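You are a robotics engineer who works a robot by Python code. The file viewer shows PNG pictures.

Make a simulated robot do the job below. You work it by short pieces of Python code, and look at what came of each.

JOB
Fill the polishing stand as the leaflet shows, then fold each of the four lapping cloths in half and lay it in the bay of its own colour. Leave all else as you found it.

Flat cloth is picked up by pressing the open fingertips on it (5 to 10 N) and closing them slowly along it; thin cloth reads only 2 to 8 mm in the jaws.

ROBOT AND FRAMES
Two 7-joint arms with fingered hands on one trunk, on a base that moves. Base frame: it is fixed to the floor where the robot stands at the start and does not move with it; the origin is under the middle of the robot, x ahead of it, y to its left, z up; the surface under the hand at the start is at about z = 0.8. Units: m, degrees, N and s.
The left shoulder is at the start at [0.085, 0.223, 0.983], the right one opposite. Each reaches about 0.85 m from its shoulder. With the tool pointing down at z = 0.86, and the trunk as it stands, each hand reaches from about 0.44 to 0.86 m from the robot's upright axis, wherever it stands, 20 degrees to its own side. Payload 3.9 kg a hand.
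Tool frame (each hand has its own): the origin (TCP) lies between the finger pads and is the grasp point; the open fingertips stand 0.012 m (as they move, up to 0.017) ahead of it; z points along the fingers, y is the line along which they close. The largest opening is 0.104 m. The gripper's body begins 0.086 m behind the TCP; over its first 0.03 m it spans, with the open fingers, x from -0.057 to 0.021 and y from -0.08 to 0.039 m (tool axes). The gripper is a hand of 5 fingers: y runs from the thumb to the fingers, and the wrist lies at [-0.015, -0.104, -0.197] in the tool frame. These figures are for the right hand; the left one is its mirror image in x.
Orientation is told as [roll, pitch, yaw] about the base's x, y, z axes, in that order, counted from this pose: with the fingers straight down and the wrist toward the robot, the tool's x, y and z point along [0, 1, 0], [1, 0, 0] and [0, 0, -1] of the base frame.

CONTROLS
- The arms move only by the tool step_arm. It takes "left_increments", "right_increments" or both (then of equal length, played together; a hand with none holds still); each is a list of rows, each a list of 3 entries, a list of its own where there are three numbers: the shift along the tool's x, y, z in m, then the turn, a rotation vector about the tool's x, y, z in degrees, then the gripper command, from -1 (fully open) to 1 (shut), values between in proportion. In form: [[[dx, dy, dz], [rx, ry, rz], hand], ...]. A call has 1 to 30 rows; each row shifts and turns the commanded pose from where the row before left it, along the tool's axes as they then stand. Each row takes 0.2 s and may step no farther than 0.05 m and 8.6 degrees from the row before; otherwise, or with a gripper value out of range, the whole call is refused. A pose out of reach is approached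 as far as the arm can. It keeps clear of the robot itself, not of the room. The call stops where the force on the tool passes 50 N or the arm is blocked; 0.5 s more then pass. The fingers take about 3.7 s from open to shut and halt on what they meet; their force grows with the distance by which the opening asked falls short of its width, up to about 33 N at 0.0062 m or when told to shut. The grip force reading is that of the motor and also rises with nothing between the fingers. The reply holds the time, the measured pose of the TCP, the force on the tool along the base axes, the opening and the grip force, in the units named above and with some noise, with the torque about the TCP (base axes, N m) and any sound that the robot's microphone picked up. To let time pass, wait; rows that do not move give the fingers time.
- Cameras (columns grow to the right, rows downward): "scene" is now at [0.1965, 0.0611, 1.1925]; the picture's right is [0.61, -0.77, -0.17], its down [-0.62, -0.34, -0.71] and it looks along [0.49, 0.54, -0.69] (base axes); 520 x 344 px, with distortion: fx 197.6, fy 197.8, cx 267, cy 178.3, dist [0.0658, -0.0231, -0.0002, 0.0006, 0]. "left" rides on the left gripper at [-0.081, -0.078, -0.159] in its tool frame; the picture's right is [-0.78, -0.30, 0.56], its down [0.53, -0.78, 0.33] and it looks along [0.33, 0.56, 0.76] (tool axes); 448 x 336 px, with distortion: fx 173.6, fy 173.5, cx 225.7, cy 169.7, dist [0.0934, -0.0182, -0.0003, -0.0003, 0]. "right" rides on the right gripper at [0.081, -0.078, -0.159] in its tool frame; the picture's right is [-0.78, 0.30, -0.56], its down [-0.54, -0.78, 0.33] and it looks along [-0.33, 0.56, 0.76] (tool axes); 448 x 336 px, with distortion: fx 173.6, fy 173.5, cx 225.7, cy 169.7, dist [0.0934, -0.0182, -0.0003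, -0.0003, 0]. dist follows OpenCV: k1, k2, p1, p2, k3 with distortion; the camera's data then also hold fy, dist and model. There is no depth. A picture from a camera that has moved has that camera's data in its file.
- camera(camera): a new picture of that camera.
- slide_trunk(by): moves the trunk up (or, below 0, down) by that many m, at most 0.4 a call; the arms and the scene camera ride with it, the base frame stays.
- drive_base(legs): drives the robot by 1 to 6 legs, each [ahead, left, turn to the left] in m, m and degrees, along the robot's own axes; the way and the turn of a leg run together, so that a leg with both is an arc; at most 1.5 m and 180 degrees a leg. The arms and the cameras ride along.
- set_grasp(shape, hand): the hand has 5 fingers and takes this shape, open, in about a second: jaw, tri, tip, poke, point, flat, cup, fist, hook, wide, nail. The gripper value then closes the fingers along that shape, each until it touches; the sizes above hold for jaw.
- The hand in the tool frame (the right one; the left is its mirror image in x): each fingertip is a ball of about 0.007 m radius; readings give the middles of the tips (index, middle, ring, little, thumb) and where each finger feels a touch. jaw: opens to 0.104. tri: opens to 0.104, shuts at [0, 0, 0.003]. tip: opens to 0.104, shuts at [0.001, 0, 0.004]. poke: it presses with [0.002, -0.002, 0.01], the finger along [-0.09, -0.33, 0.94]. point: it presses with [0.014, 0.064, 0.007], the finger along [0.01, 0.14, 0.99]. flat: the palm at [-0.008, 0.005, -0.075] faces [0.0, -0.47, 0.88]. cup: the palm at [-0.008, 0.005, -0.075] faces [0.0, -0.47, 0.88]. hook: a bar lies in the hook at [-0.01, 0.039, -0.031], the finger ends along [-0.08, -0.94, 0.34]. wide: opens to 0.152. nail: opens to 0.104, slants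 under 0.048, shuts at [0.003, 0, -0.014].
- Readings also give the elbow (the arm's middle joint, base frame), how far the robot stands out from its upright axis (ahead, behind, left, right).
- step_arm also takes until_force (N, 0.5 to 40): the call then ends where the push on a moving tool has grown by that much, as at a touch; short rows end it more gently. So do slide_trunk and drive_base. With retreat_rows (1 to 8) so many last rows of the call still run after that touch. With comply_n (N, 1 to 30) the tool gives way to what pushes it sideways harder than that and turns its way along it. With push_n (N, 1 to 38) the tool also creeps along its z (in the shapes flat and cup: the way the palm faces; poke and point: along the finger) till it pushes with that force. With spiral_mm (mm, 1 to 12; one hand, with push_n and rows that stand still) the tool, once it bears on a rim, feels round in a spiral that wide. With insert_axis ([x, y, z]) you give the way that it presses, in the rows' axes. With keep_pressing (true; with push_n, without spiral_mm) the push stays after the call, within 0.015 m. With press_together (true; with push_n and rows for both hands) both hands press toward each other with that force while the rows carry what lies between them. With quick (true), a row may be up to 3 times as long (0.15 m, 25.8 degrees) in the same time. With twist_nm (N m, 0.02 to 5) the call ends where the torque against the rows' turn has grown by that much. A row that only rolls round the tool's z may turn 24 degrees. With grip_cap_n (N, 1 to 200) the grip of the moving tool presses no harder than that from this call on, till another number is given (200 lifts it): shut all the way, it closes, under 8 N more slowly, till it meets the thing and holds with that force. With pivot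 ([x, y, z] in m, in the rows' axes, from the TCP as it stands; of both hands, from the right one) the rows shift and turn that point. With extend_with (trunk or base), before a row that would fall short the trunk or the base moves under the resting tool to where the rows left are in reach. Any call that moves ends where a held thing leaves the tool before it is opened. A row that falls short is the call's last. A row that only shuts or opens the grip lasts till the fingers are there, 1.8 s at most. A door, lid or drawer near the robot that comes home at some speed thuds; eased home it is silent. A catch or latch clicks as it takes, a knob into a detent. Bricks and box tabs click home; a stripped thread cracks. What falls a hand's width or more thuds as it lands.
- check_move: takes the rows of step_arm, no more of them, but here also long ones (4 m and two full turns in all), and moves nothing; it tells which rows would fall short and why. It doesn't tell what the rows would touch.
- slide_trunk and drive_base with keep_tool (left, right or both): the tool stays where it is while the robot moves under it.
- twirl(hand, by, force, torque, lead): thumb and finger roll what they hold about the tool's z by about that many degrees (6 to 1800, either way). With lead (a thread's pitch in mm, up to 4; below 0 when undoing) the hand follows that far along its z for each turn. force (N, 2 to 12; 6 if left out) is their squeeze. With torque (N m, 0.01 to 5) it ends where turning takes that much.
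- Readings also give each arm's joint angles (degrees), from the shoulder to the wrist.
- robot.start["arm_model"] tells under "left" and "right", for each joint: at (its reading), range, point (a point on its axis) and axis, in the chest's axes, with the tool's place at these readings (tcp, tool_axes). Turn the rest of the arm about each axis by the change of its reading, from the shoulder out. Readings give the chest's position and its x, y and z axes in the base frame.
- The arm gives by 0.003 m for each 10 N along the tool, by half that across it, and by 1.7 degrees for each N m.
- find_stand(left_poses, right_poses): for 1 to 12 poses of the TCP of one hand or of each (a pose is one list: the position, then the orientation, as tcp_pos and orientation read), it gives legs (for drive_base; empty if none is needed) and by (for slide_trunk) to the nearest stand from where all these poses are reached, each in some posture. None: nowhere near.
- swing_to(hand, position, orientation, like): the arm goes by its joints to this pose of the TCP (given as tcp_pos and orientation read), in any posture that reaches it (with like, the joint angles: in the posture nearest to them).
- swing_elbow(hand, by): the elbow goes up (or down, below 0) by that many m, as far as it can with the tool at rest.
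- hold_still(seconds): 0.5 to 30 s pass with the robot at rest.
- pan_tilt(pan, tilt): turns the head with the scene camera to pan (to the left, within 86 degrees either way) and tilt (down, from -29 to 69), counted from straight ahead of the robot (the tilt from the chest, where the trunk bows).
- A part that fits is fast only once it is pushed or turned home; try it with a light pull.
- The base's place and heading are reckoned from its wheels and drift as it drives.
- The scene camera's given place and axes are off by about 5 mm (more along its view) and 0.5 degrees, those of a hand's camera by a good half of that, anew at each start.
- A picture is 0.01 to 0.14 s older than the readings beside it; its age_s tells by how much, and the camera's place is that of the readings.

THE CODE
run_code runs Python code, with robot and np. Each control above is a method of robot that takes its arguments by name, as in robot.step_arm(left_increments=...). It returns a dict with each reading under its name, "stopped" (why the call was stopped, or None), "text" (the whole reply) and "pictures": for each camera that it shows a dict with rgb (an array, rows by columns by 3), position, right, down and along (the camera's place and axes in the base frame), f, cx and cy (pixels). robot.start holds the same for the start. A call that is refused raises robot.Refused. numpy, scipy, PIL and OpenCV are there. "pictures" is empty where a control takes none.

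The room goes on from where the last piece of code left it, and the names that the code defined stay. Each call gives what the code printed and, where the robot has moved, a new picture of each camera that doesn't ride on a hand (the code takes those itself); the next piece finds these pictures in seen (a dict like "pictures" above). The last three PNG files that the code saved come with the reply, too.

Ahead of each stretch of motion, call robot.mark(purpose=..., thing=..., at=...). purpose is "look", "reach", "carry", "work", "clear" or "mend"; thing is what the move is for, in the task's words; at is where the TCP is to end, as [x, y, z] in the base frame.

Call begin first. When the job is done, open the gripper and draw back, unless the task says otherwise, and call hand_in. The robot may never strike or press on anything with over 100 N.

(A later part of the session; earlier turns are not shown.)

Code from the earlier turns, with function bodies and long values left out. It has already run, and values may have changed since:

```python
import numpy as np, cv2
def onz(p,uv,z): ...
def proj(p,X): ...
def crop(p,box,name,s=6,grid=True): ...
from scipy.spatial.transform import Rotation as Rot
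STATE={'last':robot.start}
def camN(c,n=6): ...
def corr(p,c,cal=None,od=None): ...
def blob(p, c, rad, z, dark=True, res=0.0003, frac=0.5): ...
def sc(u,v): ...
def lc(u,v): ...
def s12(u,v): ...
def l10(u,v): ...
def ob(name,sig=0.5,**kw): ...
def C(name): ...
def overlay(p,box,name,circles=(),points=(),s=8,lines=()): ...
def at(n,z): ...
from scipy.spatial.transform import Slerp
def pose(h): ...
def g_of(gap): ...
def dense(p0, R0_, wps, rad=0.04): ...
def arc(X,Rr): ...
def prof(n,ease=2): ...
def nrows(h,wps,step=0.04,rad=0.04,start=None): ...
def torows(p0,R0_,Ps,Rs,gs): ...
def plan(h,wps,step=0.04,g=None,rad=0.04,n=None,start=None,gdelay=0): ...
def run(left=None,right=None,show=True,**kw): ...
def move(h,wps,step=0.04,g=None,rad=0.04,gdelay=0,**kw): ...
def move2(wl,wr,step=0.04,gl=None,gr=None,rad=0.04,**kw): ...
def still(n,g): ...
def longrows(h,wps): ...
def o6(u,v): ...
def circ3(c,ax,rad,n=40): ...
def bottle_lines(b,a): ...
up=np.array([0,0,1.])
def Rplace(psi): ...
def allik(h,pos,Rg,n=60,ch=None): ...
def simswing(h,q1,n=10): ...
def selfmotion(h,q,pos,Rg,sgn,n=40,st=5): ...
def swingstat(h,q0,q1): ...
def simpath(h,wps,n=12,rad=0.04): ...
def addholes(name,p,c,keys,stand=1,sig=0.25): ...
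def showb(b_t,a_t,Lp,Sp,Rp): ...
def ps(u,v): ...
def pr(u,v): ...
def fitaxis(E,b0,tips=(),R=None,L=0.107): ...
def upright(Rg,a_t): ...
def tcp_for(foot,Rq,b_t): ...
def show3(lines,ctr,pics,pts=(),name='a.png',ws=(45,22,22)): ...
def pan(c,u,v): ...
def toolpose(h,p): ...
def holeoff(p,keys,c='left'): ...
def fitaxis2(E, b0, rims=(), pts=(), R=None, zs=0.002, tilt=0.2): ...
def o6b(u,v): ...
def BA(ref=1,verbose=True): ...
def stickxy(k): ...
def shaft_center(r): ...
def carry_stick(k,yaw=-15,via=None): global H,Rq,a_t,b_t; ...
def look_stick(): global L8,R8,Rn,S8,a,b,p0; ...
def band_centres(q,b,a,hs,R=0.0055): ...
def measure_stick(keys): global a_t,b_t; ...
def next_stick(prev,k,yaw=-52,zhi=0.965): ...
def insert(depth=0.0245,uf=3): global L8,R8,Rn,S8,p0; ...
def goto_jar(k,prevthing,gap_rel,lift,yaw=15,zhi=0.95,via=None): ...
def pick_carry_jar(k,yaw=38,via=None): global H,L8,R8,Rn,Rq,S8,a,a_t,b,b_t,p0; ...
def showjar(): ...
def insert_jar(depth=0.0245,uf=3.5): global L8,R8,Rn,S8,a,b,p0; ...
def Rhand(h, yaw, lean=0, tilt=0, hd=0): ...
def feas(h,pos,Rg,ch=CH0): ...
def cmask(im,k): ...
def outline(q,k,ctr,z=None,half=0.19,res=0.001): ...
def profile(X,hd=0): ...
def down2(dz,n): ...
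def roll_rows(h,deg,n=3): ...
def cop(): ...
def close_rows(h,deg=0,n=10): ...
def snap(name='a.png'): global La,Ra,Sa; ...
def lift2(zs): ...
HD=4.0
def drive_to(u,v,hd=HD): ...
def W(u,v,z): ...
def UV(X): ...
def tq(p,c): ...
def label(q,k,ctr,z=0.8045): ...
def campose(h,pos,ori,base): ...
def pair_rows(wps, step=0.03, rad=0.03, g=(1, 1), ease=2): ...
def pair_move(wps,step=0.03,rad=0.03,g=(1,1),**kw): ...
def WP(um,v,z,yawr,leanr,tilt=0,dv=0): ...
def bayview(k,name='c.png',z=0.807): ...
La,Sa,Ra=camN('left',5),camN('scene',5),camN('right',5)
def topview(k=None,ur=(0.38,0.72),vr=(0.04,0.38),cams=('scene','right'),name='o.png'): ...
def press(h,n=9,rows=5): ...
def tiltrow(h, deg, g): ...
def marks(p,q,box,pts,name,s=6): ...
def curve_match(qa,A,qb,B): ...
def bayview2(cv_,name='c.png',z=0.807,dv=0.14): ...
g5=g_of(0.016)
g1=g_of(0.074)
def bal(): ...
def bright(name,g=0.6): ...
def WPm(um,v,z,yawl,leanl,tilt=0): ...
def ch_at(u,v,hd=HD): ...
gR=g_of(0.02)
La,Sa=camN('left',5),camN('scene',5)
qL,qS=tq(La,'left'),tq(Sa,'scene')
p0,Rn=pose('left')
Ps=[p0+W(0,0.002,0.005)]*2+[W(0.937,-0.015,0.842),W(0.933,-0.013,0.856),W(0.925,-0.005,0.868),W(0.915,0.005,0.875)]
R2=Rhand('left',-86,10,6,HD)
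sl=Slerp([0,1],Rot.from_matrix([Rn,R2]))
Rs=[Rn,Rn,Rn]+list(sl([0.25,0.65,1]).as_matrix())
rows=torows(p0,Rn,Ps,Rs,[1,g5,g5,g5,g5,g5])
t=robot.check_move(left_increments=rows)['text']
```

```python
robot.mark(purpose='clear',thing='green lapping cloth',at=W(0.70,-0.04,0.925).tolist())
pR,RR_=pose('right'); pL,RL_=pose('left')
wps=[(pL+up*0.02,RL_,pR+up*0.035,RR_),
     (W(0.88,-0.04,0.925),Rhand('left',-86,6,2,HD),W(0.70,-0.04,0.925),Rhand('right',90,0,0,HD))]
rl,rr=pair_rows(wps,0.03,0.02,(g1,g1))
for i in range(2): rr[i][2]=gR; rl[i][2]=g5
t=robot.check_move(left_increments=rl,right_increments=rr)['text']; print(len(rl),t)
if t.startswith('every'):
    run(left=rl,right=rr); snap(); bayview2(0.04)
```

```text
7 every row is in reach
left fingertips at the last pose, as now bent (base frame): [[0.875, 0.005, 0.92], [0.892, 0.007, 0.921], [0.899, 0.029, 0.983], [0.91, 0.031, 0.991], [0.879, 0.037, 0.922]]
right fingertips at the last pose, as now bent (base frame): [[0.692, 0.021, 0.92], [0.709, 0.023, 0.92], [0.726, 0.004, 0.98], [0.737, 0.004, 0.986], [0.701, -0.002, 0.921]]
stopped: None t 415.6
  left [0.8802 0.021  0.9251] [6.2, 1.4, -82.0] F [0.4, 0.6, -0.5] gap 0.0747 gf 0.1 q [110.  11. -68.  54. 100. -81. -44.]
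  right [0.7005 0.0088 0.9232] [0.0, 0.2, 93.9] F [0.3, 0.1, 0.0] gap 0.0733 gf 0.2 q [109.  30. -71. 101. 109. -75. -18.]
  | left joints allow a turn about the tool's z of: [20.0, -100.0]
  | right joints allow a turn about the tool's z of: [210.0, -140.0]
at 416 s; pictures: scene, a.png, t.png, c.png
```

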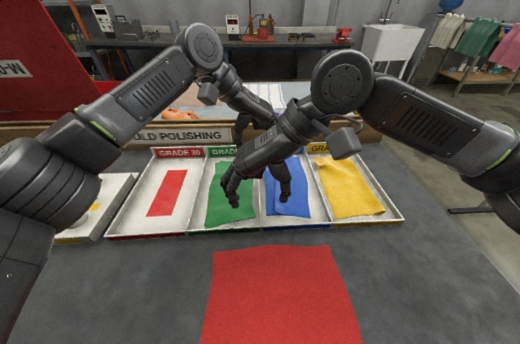

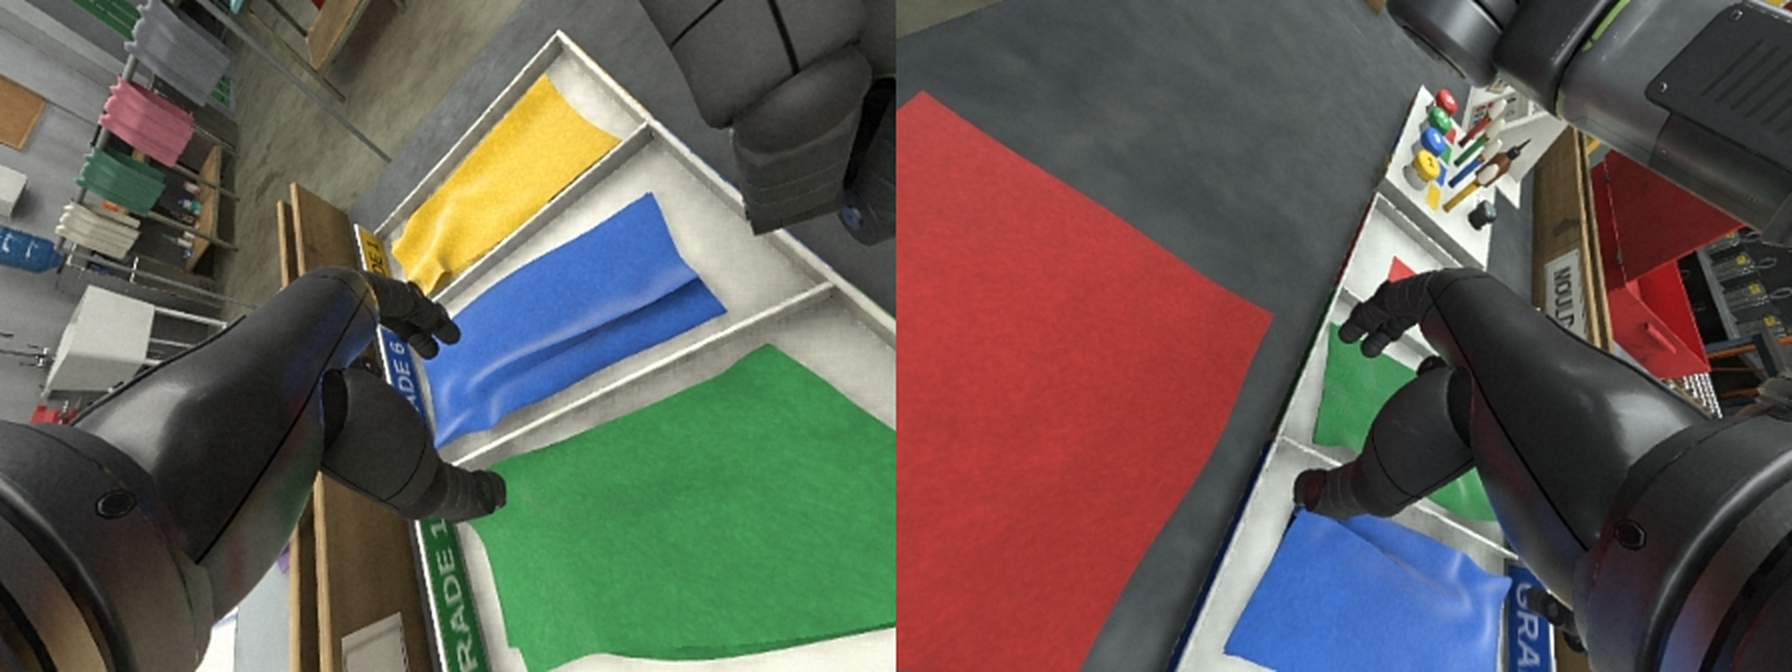

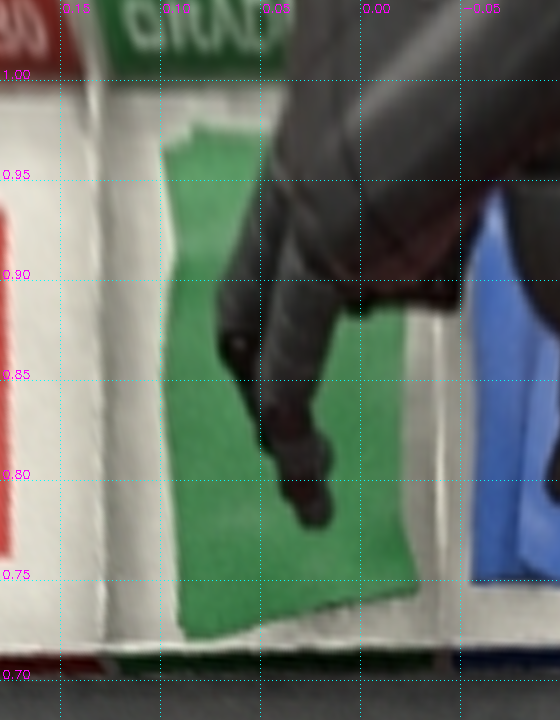

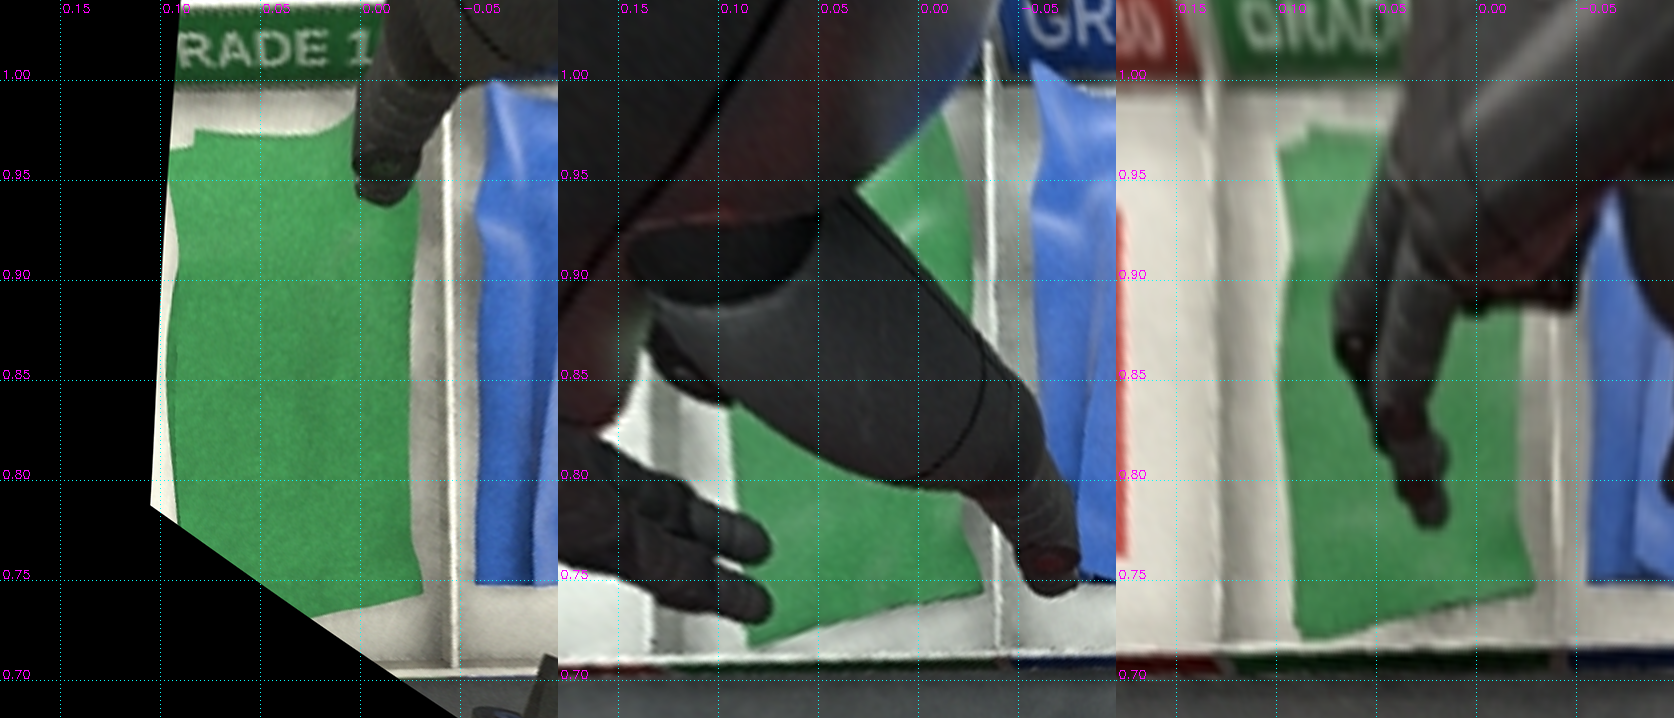

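```python
robot.mark(purpose='reach',thing='red lapping cloth',at=W(0.578,0.083,0.925).tolist())
drive_to(0.113,0.092)
snap()
for c_,p in (('scene',Sa),('right',Ra),('left',La)):
    q=tq(p,c_)
    try:
        X,im,m=outline(q,'red',(0.542,-0.068)); pr,U=profile(X)
        print(c_,'u',np.percentile(X[:,0],[0.8,99.2]).round(3)); print(pr.round(3))
    except Exception as e: print(c_,e)
topview(ur=(0.38,0.72),vr=(-0.24,0.10),cams=('scene','right'))
```

```text
leg [-0.123  0.123  0.2  ]
stopped None dt 2.1 u,v 0.107 0.092 4.1 gaps 0.0747 0.0733
scene 'red'
right 'red'
left 'red'
at 418 s; pictures: scene, a.png, t.png, o.png
```

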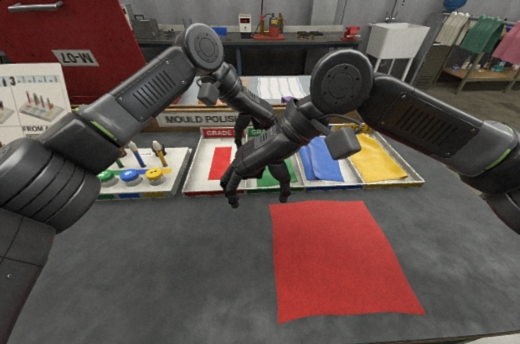

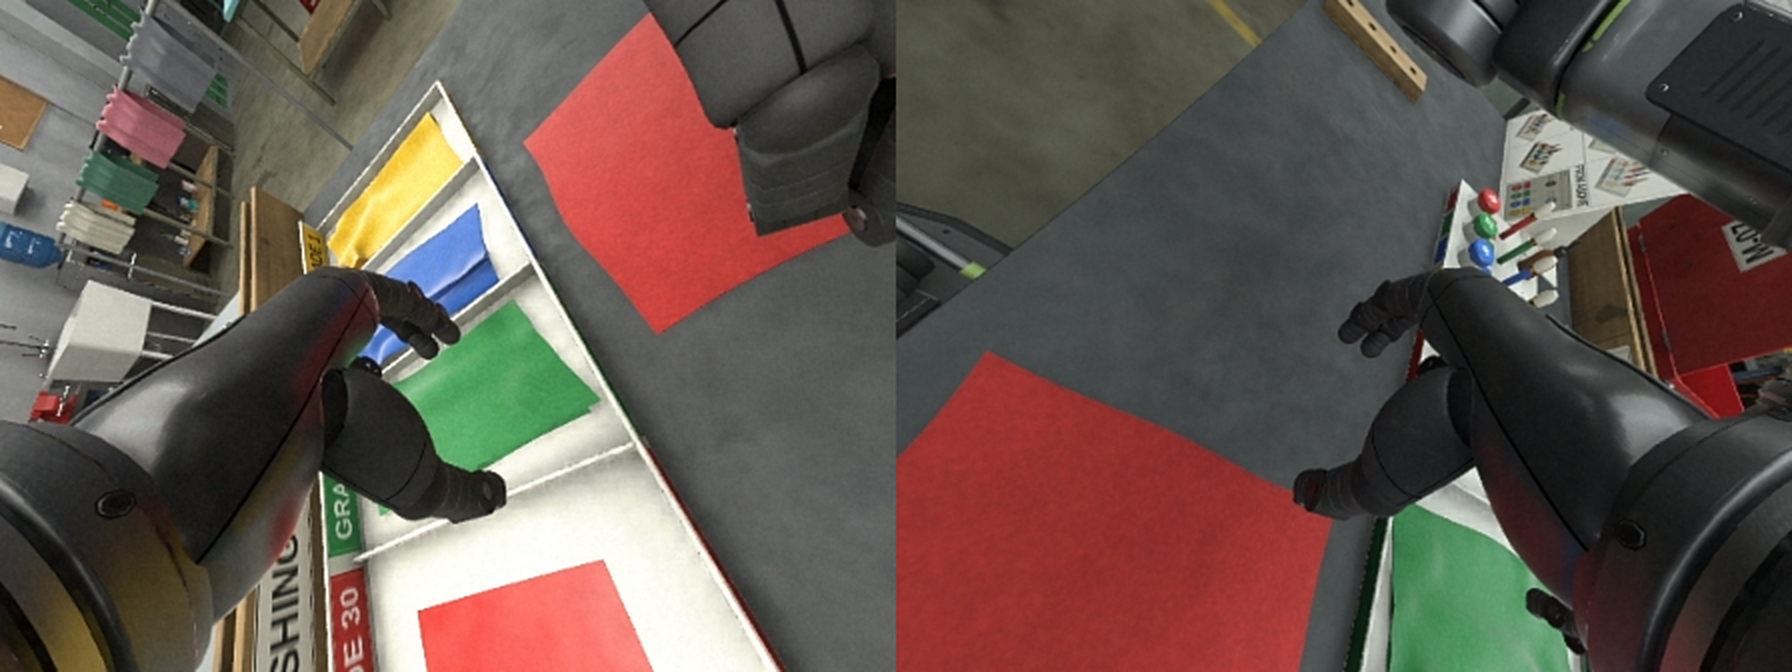

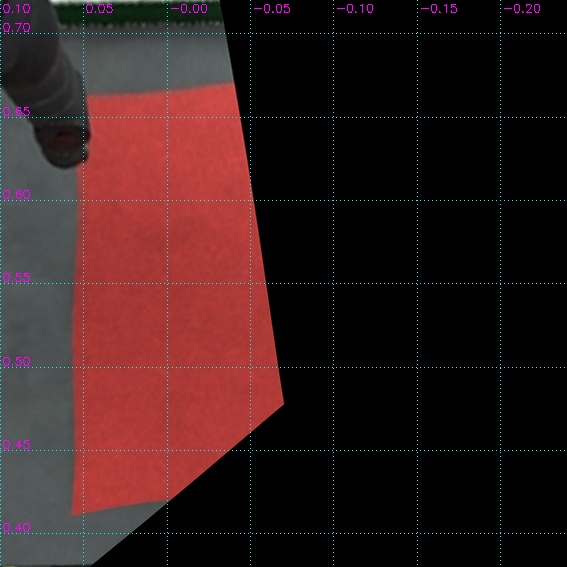

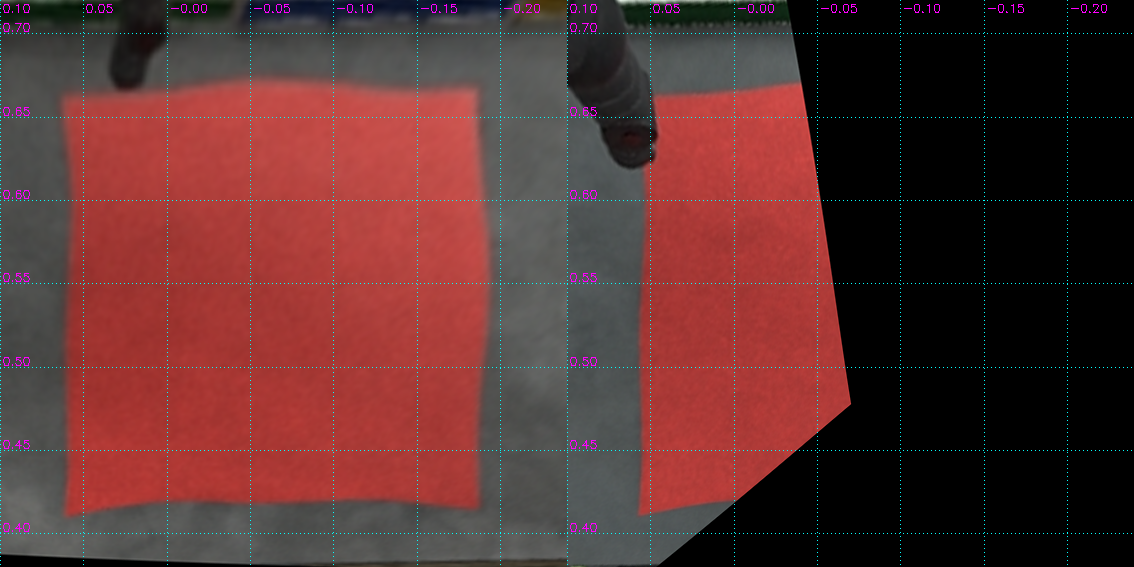

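```python
for c_,p in (('scene',Sa),('right',Ra),('left',La)):
    q=tq(p,c_)
    try:
        X,im,m=outline(q,'r',(0.542,-0.068)); pr,U=profile(X)
        print(c_,'u',np.percentile(X[:,0],[0.8,99.2]).round(3)); print(pr.round(3))
        print(' corners',[X[np.argmax(X@np.array(d))].round(3).tolist() for d in ((1,1),(1,-1),(-1,1),(-1,-1))])
    except Exception as e: print(c_,repr(e))
for c_,p in (('scene',Sa),('left',La)):
    try: print(c_,label(tq(p,c_),'r',(0.855,0.206)))
    except Exception as e: print(repr(e))
```

```text
scene u [0.419 0.668]
[[ 0.434  0.06  -0.187 -0.064  0.247]
 [ 0.461  0.06  -0.187 -0.064  0.247]
 [ 0.489  0.061 -0.189 -0.064  0.25 ]
 [ 0.516  0.062 -0.192 -0.065  0.254]
 [ 0.544  0.061 -0.194 -0.066  0.255]
 [ 0.571  0.059 -0.194 -0.068  0.253]
 [ 0.598  0.058 -0.191 -0.066  0.249]
 [ 0.626  0.06  -0.189 -0.064  0.249]
 [ 0.653  0.064 -0.187 -0.062  0.251]]
 corners [[0.663, 0.061], [0.667, -0.184], [0.412, 0.062], [0.417, -0.188]]
right u [0.419 0.664]
[[ 0.434  0.056 -0.021  0.017  0.077]
 [ 0.461  0.056 -0.052  0.002  0.108]
 [ 0.488  0.056 -0.069 -0.007  0.125]
 [ 0.515  0.057 -0.065 -0.004  0.122]
 [ 0.542  0.056 -0.061 -0.003  0.117]
 [ 0.568  0.054 -0.057 -0.002  0.111]
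 [ 0.595  0.053 -0.053 -0.     0.106]
 [ 0.622  0.055 -0.049  0.003  0.104]
 [ 0.649  0.048 -0.044  0.002  0.092]]
 corners [[0.663, 0.047], [0.669, -0.04], [0.413, 0.057], [0.478, -0.07]]
left u [0.544 0.67 ]
[[ 0.559  0.056 -0.195 -0.07   0.251]
 [ 0.571  0.057 -0.194 -0.068  0.251]
 [ 0.583  0.056 -0.193 -0.068  0.249]
 [ 0.595  0.056 -0.192 -0.068  0.248]
 [ 0.607  0.056 -0.191 -0.068  0.247]
 [ 0.619  0.057 -0.19  -0.066  0.247]
 [ 0.631  0.058 -0.189 -0.066  0.247]
 [ 0.643  0.06  -0.189 -0.064  0.249]
 [ 0.655  0.061 -0.188 -0.064  0.249]]
 corners [[0.663, 0.06], [0.667, -0.184], [0.563, 0.057], [0.539, -0.193]]
scene (array([0.8545, 0.2105]), np.float64(-1.5), np.int64(9906))
left (array([0.8452, 0.2003]), np.float64(-1.5), np.int64(7934))
at 418 s; pictures: none, as the robot has not moved
```

```python
hd=HD+0.4
RRp=Rhand('right',90,0,0.2,hd); RLp=Rhand('left',-88,2,-0.6,hd)
pr_=(0.455,-0.067); pl_=(0.639,-0.0655)
robot.mark(purpose='reach',thing='red lapping cloth',at=W(*pl_,0.8145).tolist())
r=pair_move([(W(pl_[0],pl_[1],0.858),RLp,W(pr_[0],pr_[1],0.858),RRp),(W(*pl_,0.8145),RLp,W(*pr_,0.8145),RRp)],step=0.035,rad=0.025,g=(g1,g1))
if r:
    print(UV(pose('left')[0]),UV(pose('right')[0])); print(r['left_fingertips'],r['right_fingertips'])
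    snap(); topview(ur=(0.38,0.72),vr=(-0.24,0.10),cams=('left','right','scene'))
```

```text
stopped: None t 420.8
  left [ 0.6417 -0.0214  0.8141] [2.1, -0.7, -83.7] F [0.3, 0.3, -0.5] gap 0.0747 gf 0.0 q [ 98.   3. -75.  74.  90. -66. -20.]
  right [ 0.4587 -0.0344  0.8147] [-0.2, 0.0, 94.2] F [0.3, 0.1, 0.1] gap 0.0733 gf 0.1 q [ 91.  69. -69. 135. 108. -66. -27.]
  | left joints allow a turn about the tool's z of: [50.0, -130.0]
  | right joints allow a turn about the tool's z of: [20.0, -180.0]
[ 0.63864406 -0.0661106   0.8141    ] [ 0.45518301 -0.0663135   0.8147    ]
[[-0.0092, 0.0444, 0.0044], [0.0081, 0.0438, 0.0043], [0.025, -0.007, -0.0557], [0.0372, -0.0072, -0.0619], [-0.0001, -0.0453, 0.0034]] [[0.0094, 0.0442, 0.0048], [-0.0092, 0.0444, 0.0039], [-0.0249, -0.0071, -0.0549], [-0.0364, -0.0089, -0.0612], [-0.0003, -0.0453, 0.0034]]
at 421 s; pictures: scene, a.png, t.png, o.png
```

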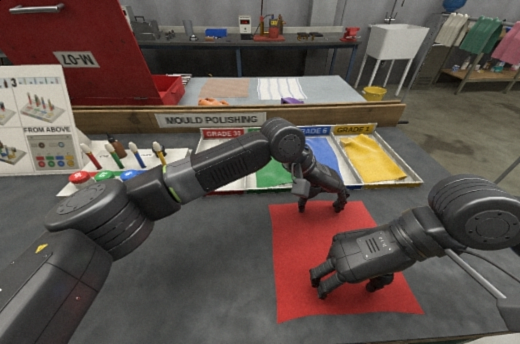

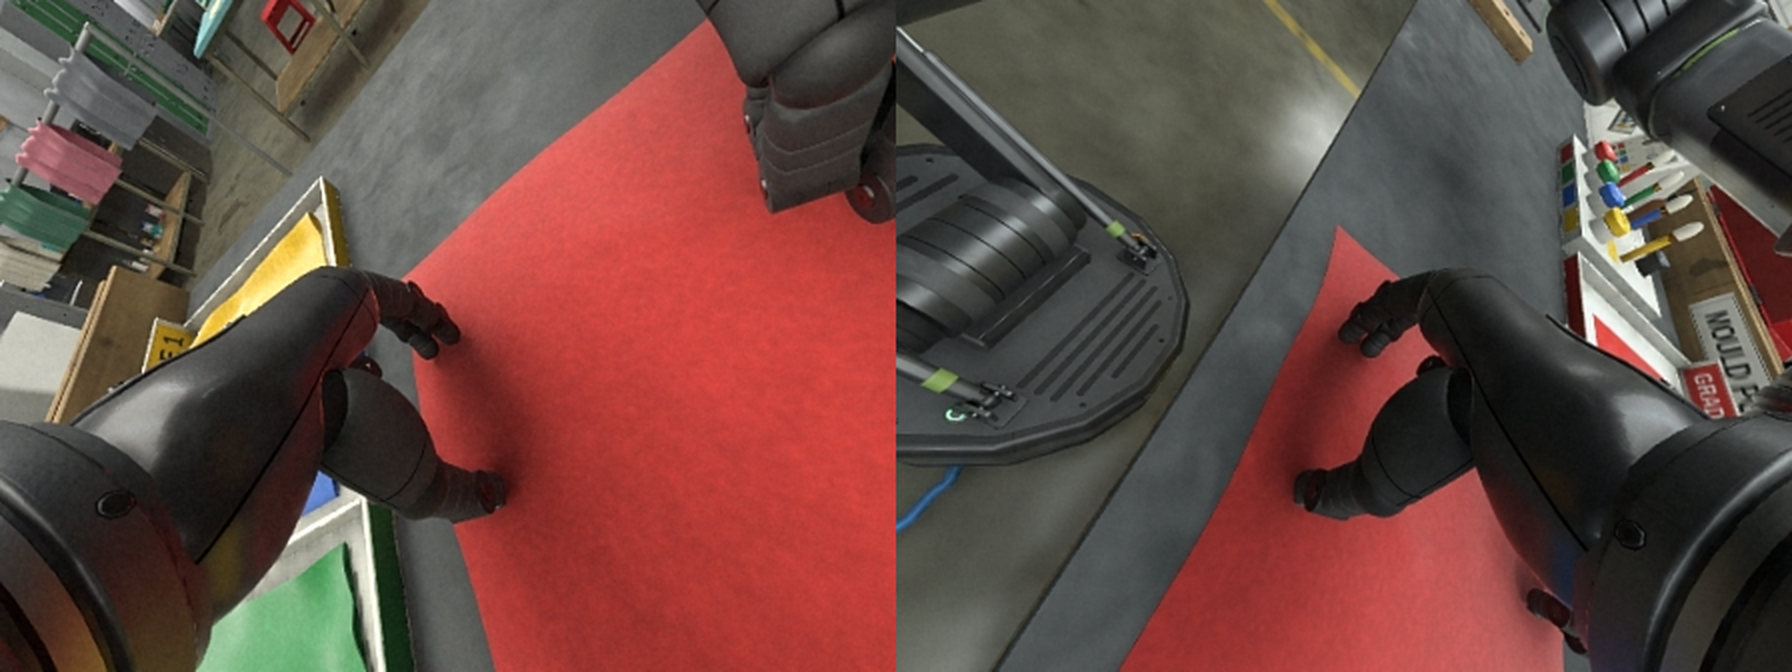

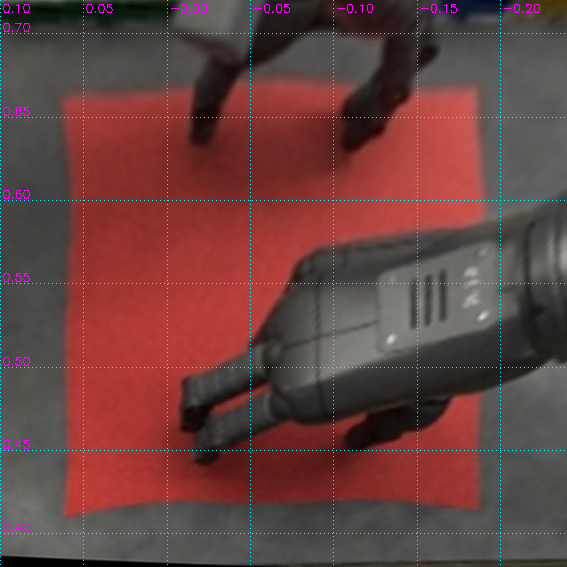

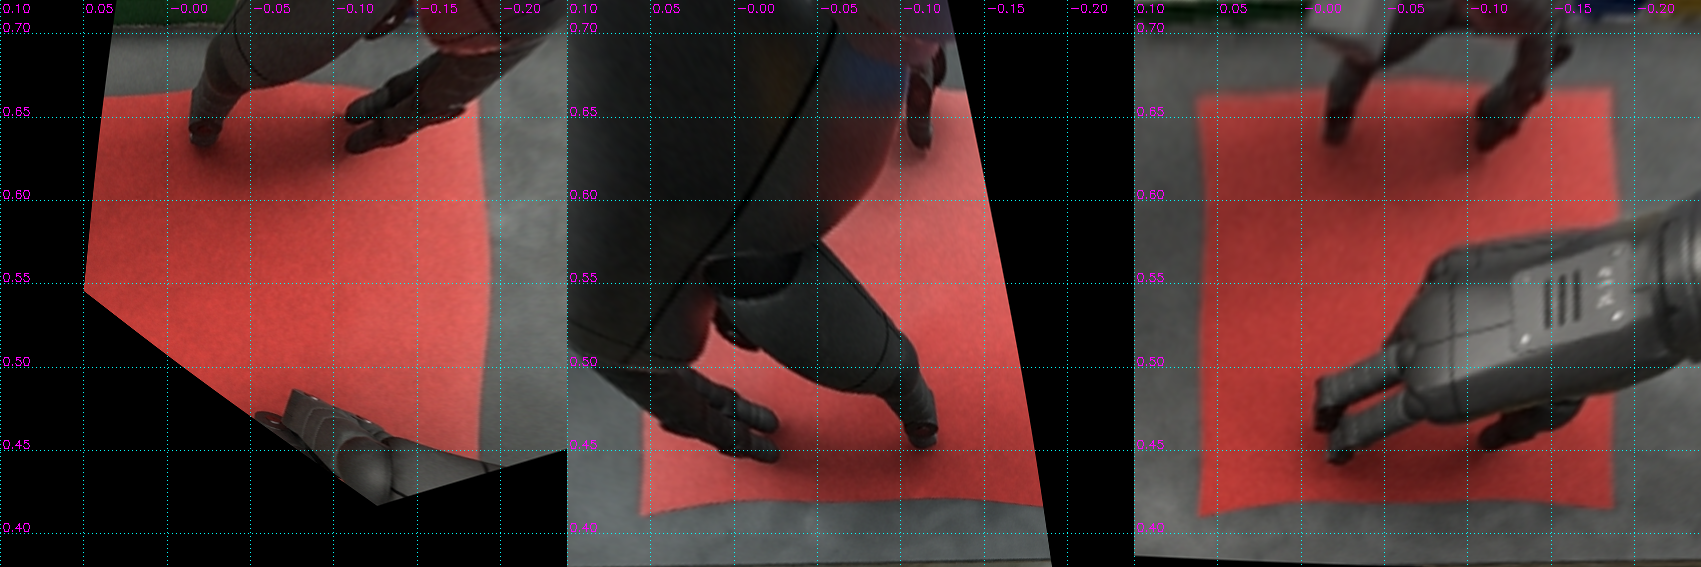

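```python
r=STATE['last']
Z0={h:(np.array(r[h+'_ft_force'],float),np.array(r[h+'_torque'],float)) for h in ('left','right')}
robot.mark(purpose='work',thing='red lapping cloth',at=W(*pl_,0.812).tolist())
r=run(left=still(5,g1),right=still(5,g1),push_n=5.5,keep_pressing=True)
bal(); print(r['left_fingertips'],r['right_fingertips'])
```

```text
stopped: None t 422.0
  left [ 0.6414 -0.0214  0.8121] [2.2, -0.6, -83.7] F [0.8, 0.3, 6.1] gap 0.0745 gf 0.0 q [ 97.   3. -75.  74.  89. -65. -20.]
  right [ 0.4589 -0.0344  0.8119] [-0.2, -0.4, 94.2] F [-0.9, -0.2, 6.4] gap 0.0731 gf 0.1 q [ 91.  69. -69. 134. 108. -65. -28.]
  | left joints allow a turn about the tool's z of: [50.0, -130.0]
  | right joints allow a turn about the tool's z of: [20.0, -180.0]
  left dF [ 0.5 -0.   6.6] cop v 0.023
  right dF [-1.2 -0.2  6.3] cop v 0.040
[[-0.0079, 0.044, 0.0045], [0.0081, 0.0438, 0.0043], [0.025, -0.007, -0.0557], [0.0372, -0.0072, -0.0619], [-0.0001, -0.0453, 0.0034]] [[0.0094, 0.0442, 0.0048], [-0.0092, 0.0444, 0.0039], [-0.0249, -0.0071, -0.0549], [-0.0364, -0.0089, -0.0612], [-0.0003, -0.0453, 0.0034]]
at 422 s; pictures: scene
```

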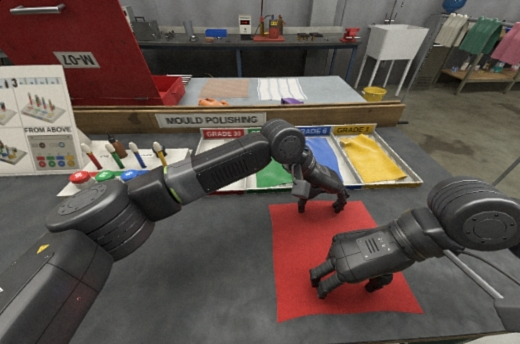

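```python
r=run(left=tiltrow('left',0.3,g1)+still(2,g1),right=tiltrow('right',0.7,g1)+still(2,g1),push_n=5.5,keep_pressing=True)
bal(); print(r['left_fingertips'],r['right_fingertips'])
```

```text
stopped: None t 423.2
  left [ 0.6415 -0.0215  0.8121] [2.2, -0.6, -83.7] F [0.5, 0.9, 5.7] gap 0.0742 gf 0.1 q [ 97.   3. -75.  74.  89. -65. -20.]
  right [ 0.4585 -0.0348  0.8126] [-0.3, -0.8, 94.0] F [-0.2, -0.4, 6.4] gap 0.0761 gf 13.7 q [ 90.  70. -69. 135. 109. -65. -29.]
  | left joints allow a turn about the tool's z of: [50.0, -130.0]
  | right joints allow a turn about the tool's z of: [20.0, -180.0]
  left dF [0.2 0.6 6.2] cop v -0.006
  right dF [-0.5 -0.5  6.3] cop v -0.045
[[-0.01, 0.0447, 0.0049], [0.0081, 0.0438, 0.0043], [0.025, -0.007, -0.0557], [0.0372, -0.0072, -0.0619], [-0.0001, -0.0453, 0.0034]] [[0.0094, 0.0442, 0.0048], [-0.0092, 0.0444, 0.0039], [-0.0249, -0.0071, -0.0549], [-0.0364, -0.0089, -0.0612], [0.0004, -0.0455, 0.0041]]
at 423 s; pictures: scene
```

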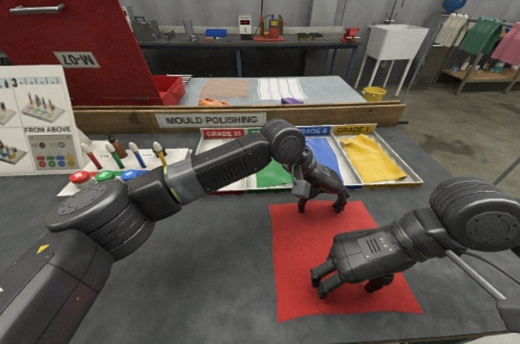

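```python
r=run(left=still(3,g1),right=tiltrow('right',-0.4,g1)+still(2,g1),push_n=5.5,keep_pressing=True)
bal(); print(r['left_fingertips'],r['right_fingertips'])
```

```text
stopped: None t 424.1
  left [ 0.6417 -0.0213  0.812 ] [2.2, -0.6, -83.8] F [0.9, 0.7, 5.0] gap 0.0736 gf 0.1 q [ 97.   3. -75.  74.  89. -65. -21.]
  right [ 0.4586 -0.0342  0.8118] [-0.3, -0.5, 94.5] F [0.5, 0.3, 5.2] gap 0.0725 gf 0.1 q [ 90.  69. -69. 134. 108. -65. -29.]
  | left joints allow a turn about the tool's z of: [50.0, -130.0]
  | right joints allow a turn about the tool's z of: [20.0, -180.0]
  left dF [0.6 0.4 5.5] cop v 0.006
  right dF [0.2 0.2 5.1] cop v -0.026
[[-0.0086, 0.0444, 0.0035], [0.0081, 0.0438, 0.0043], [0.025, -0.007, -0.0557], [0.0372, -0.0072, -0.0619], [-0.0001, -0.0453, 0.0034]] [[0.0089, 0.0438, 0.0029], [-0.0089, 0.0447, 0.0031], [-0.0249, -0.0071, -0.0549], [-0.0365, -0.008, -0.0622], [0.0004, -0.0454, 0.0026]]
at 424 s; pictures: scene
```

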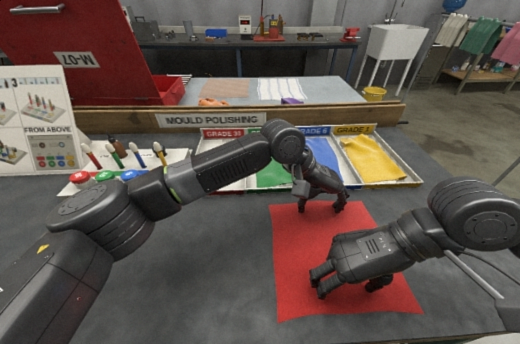

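```python
gs=[g_of(x) for x in (0.067,0.060,0.054,0.048)]
rows=[[[0,0,0],[0,0,0],g] for g in gs]
r=run(left=rows,right=rows,push_n=5.5,keep_pressing=True)
bal(); print(r['left_fingertips'],r['right_fingertips'])
snap(); topview(ur=(0.38,0.72),vr=(-0.24,0.10),cams=('left','right','scene'))
```

```text
stopped: None t 426.5
  left [ 0.6414 -0.0226  0.8123] [2.2, -0.9, -83.7] F [1.4, -2.5, 7.0] gap 0.0356 gf 0.8 q [ 97.   3. -75.  74.  89. -65. -20.]
  right [ 0.4582 -0.0333  0.8126] [-0.2, -0.6, 94.6] F [0.1, 3.8, 5.6] gap 0.0504 gf 3.0 q [ 90.  69. -69. 134. 109. -65. -29.]
  | left joints allow a turn about the tool's z of: [50.0, -130.0]
  | right joints allow a turn about the tool's z of: [20.0, -180.0]
  left dF [ 0.9 -2.9  7.5] cop v -0.002
  right dF [0.1 3.7 5.5] cop v -0.028
[[-0.0091, 0.0276, 0.0039], [0.0086, 0.0234, 0.0028], [0.0247, -0.0054, -0.0579], [0.0361, -0.008, -0.0645], [0.0005, -0.02, 0.0014]] [[0.0092, 0.0317, 0.004], [-0.0091, 0.0308, 0.0043], [-0.0261, -0.007, -0.0565], [-0.0373, -0.008, -0.062], [-0.0005, -0.0341, 0.0032]]
at 427 s; pictures: scene, a.png, t.png, o.png
```

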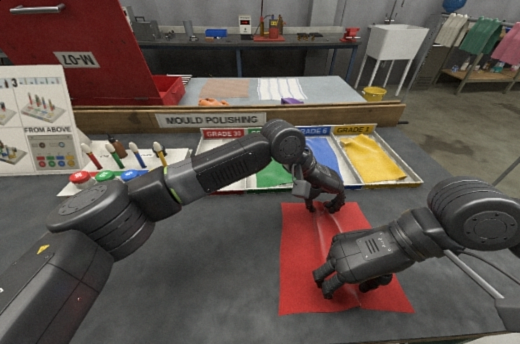

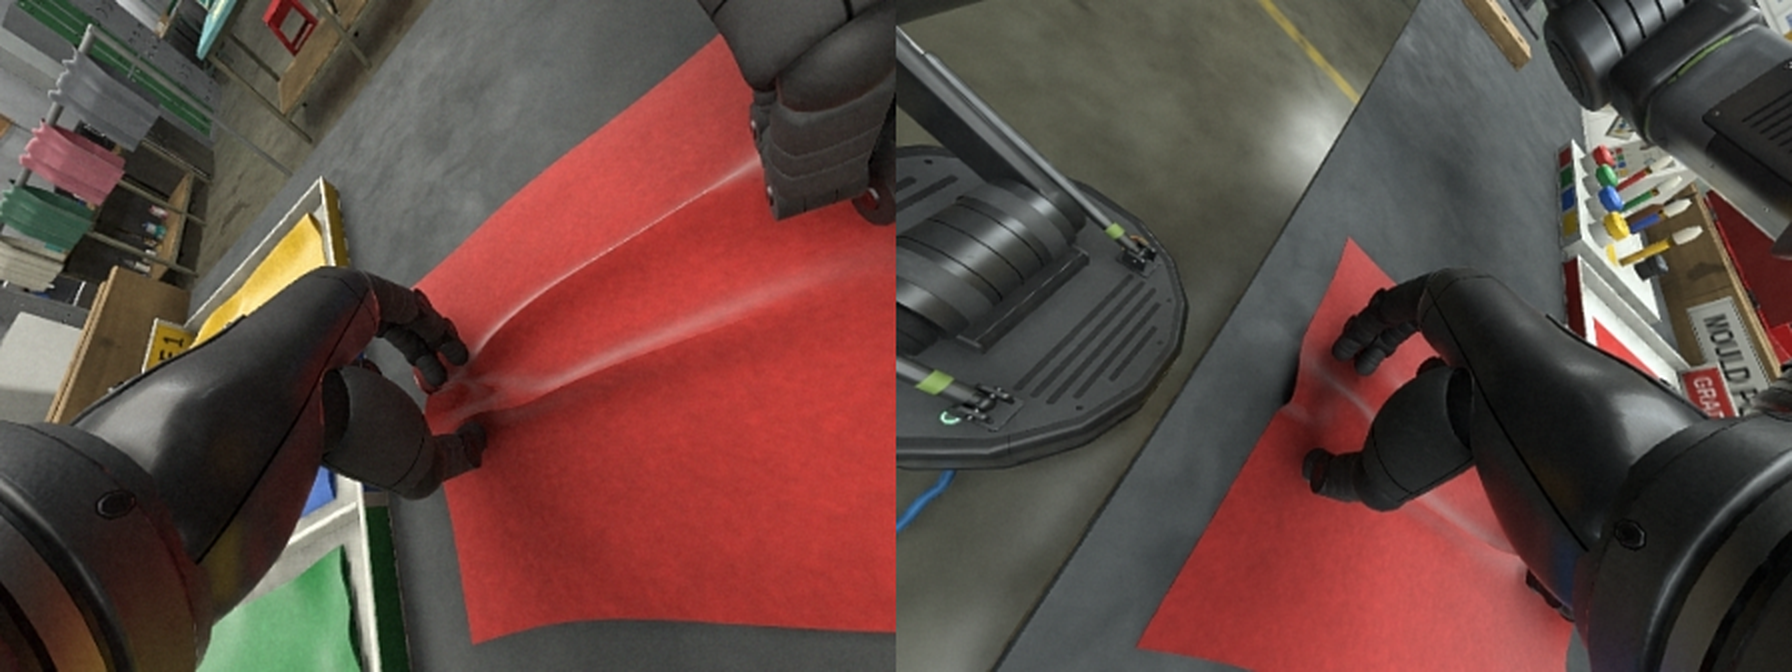

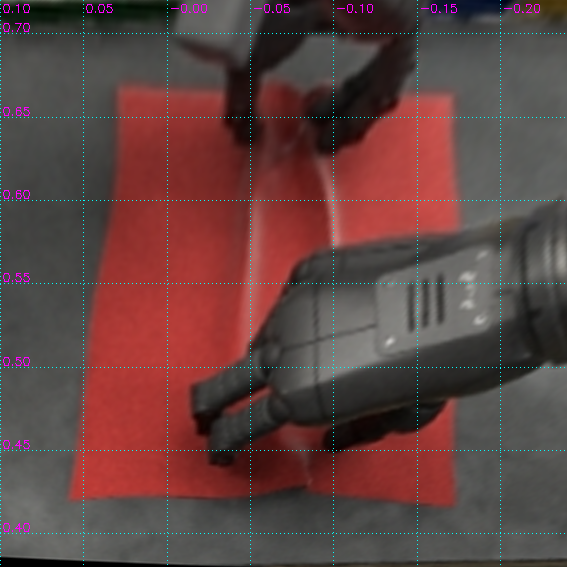

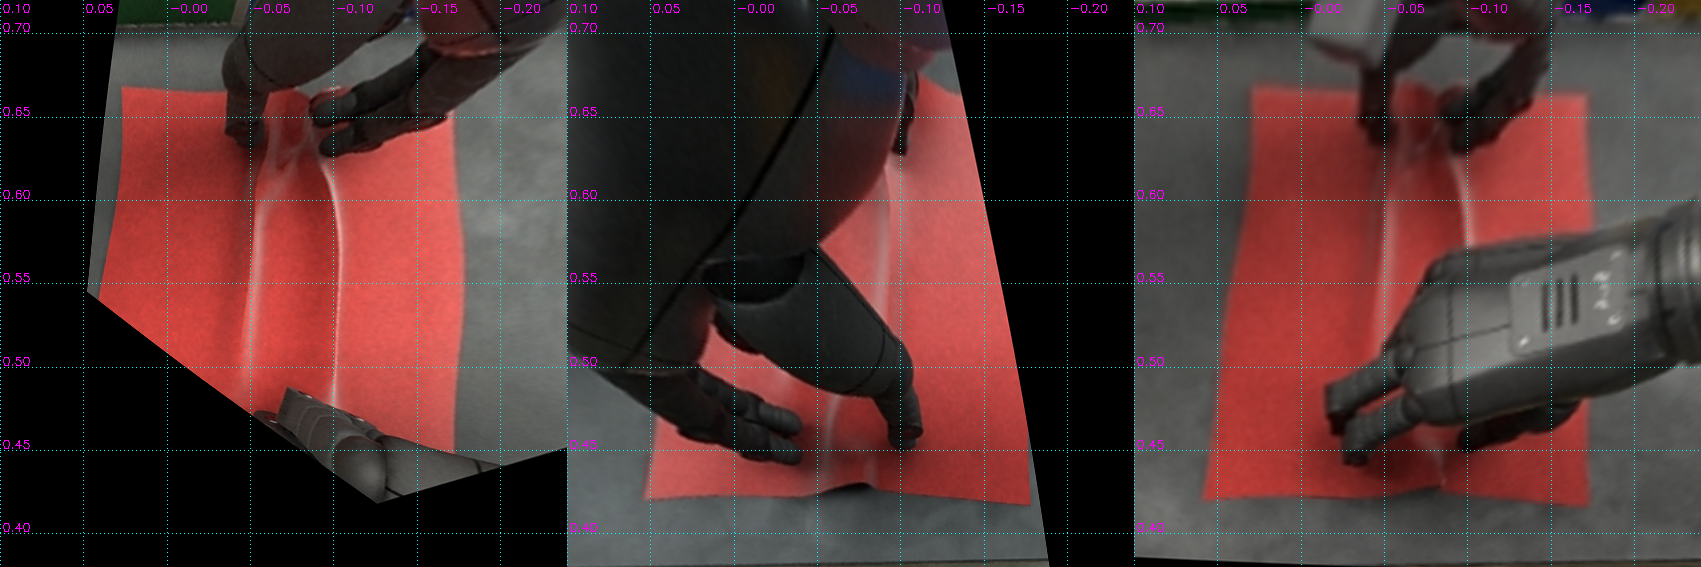

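```python
La,Ra,Sa=camN('left',6),camN('right',6),camN('scene',6)
crop(La,(190,60,420,250),'a1.png',s=6)
crop(Ra,(175,140,330,290),'a2.png',s=7)
crop(Sa,(290,190,400,320),'a3.png',s=8)
```

```text
at 427 s; pictures: a1.png, a2.png, a3.png
```

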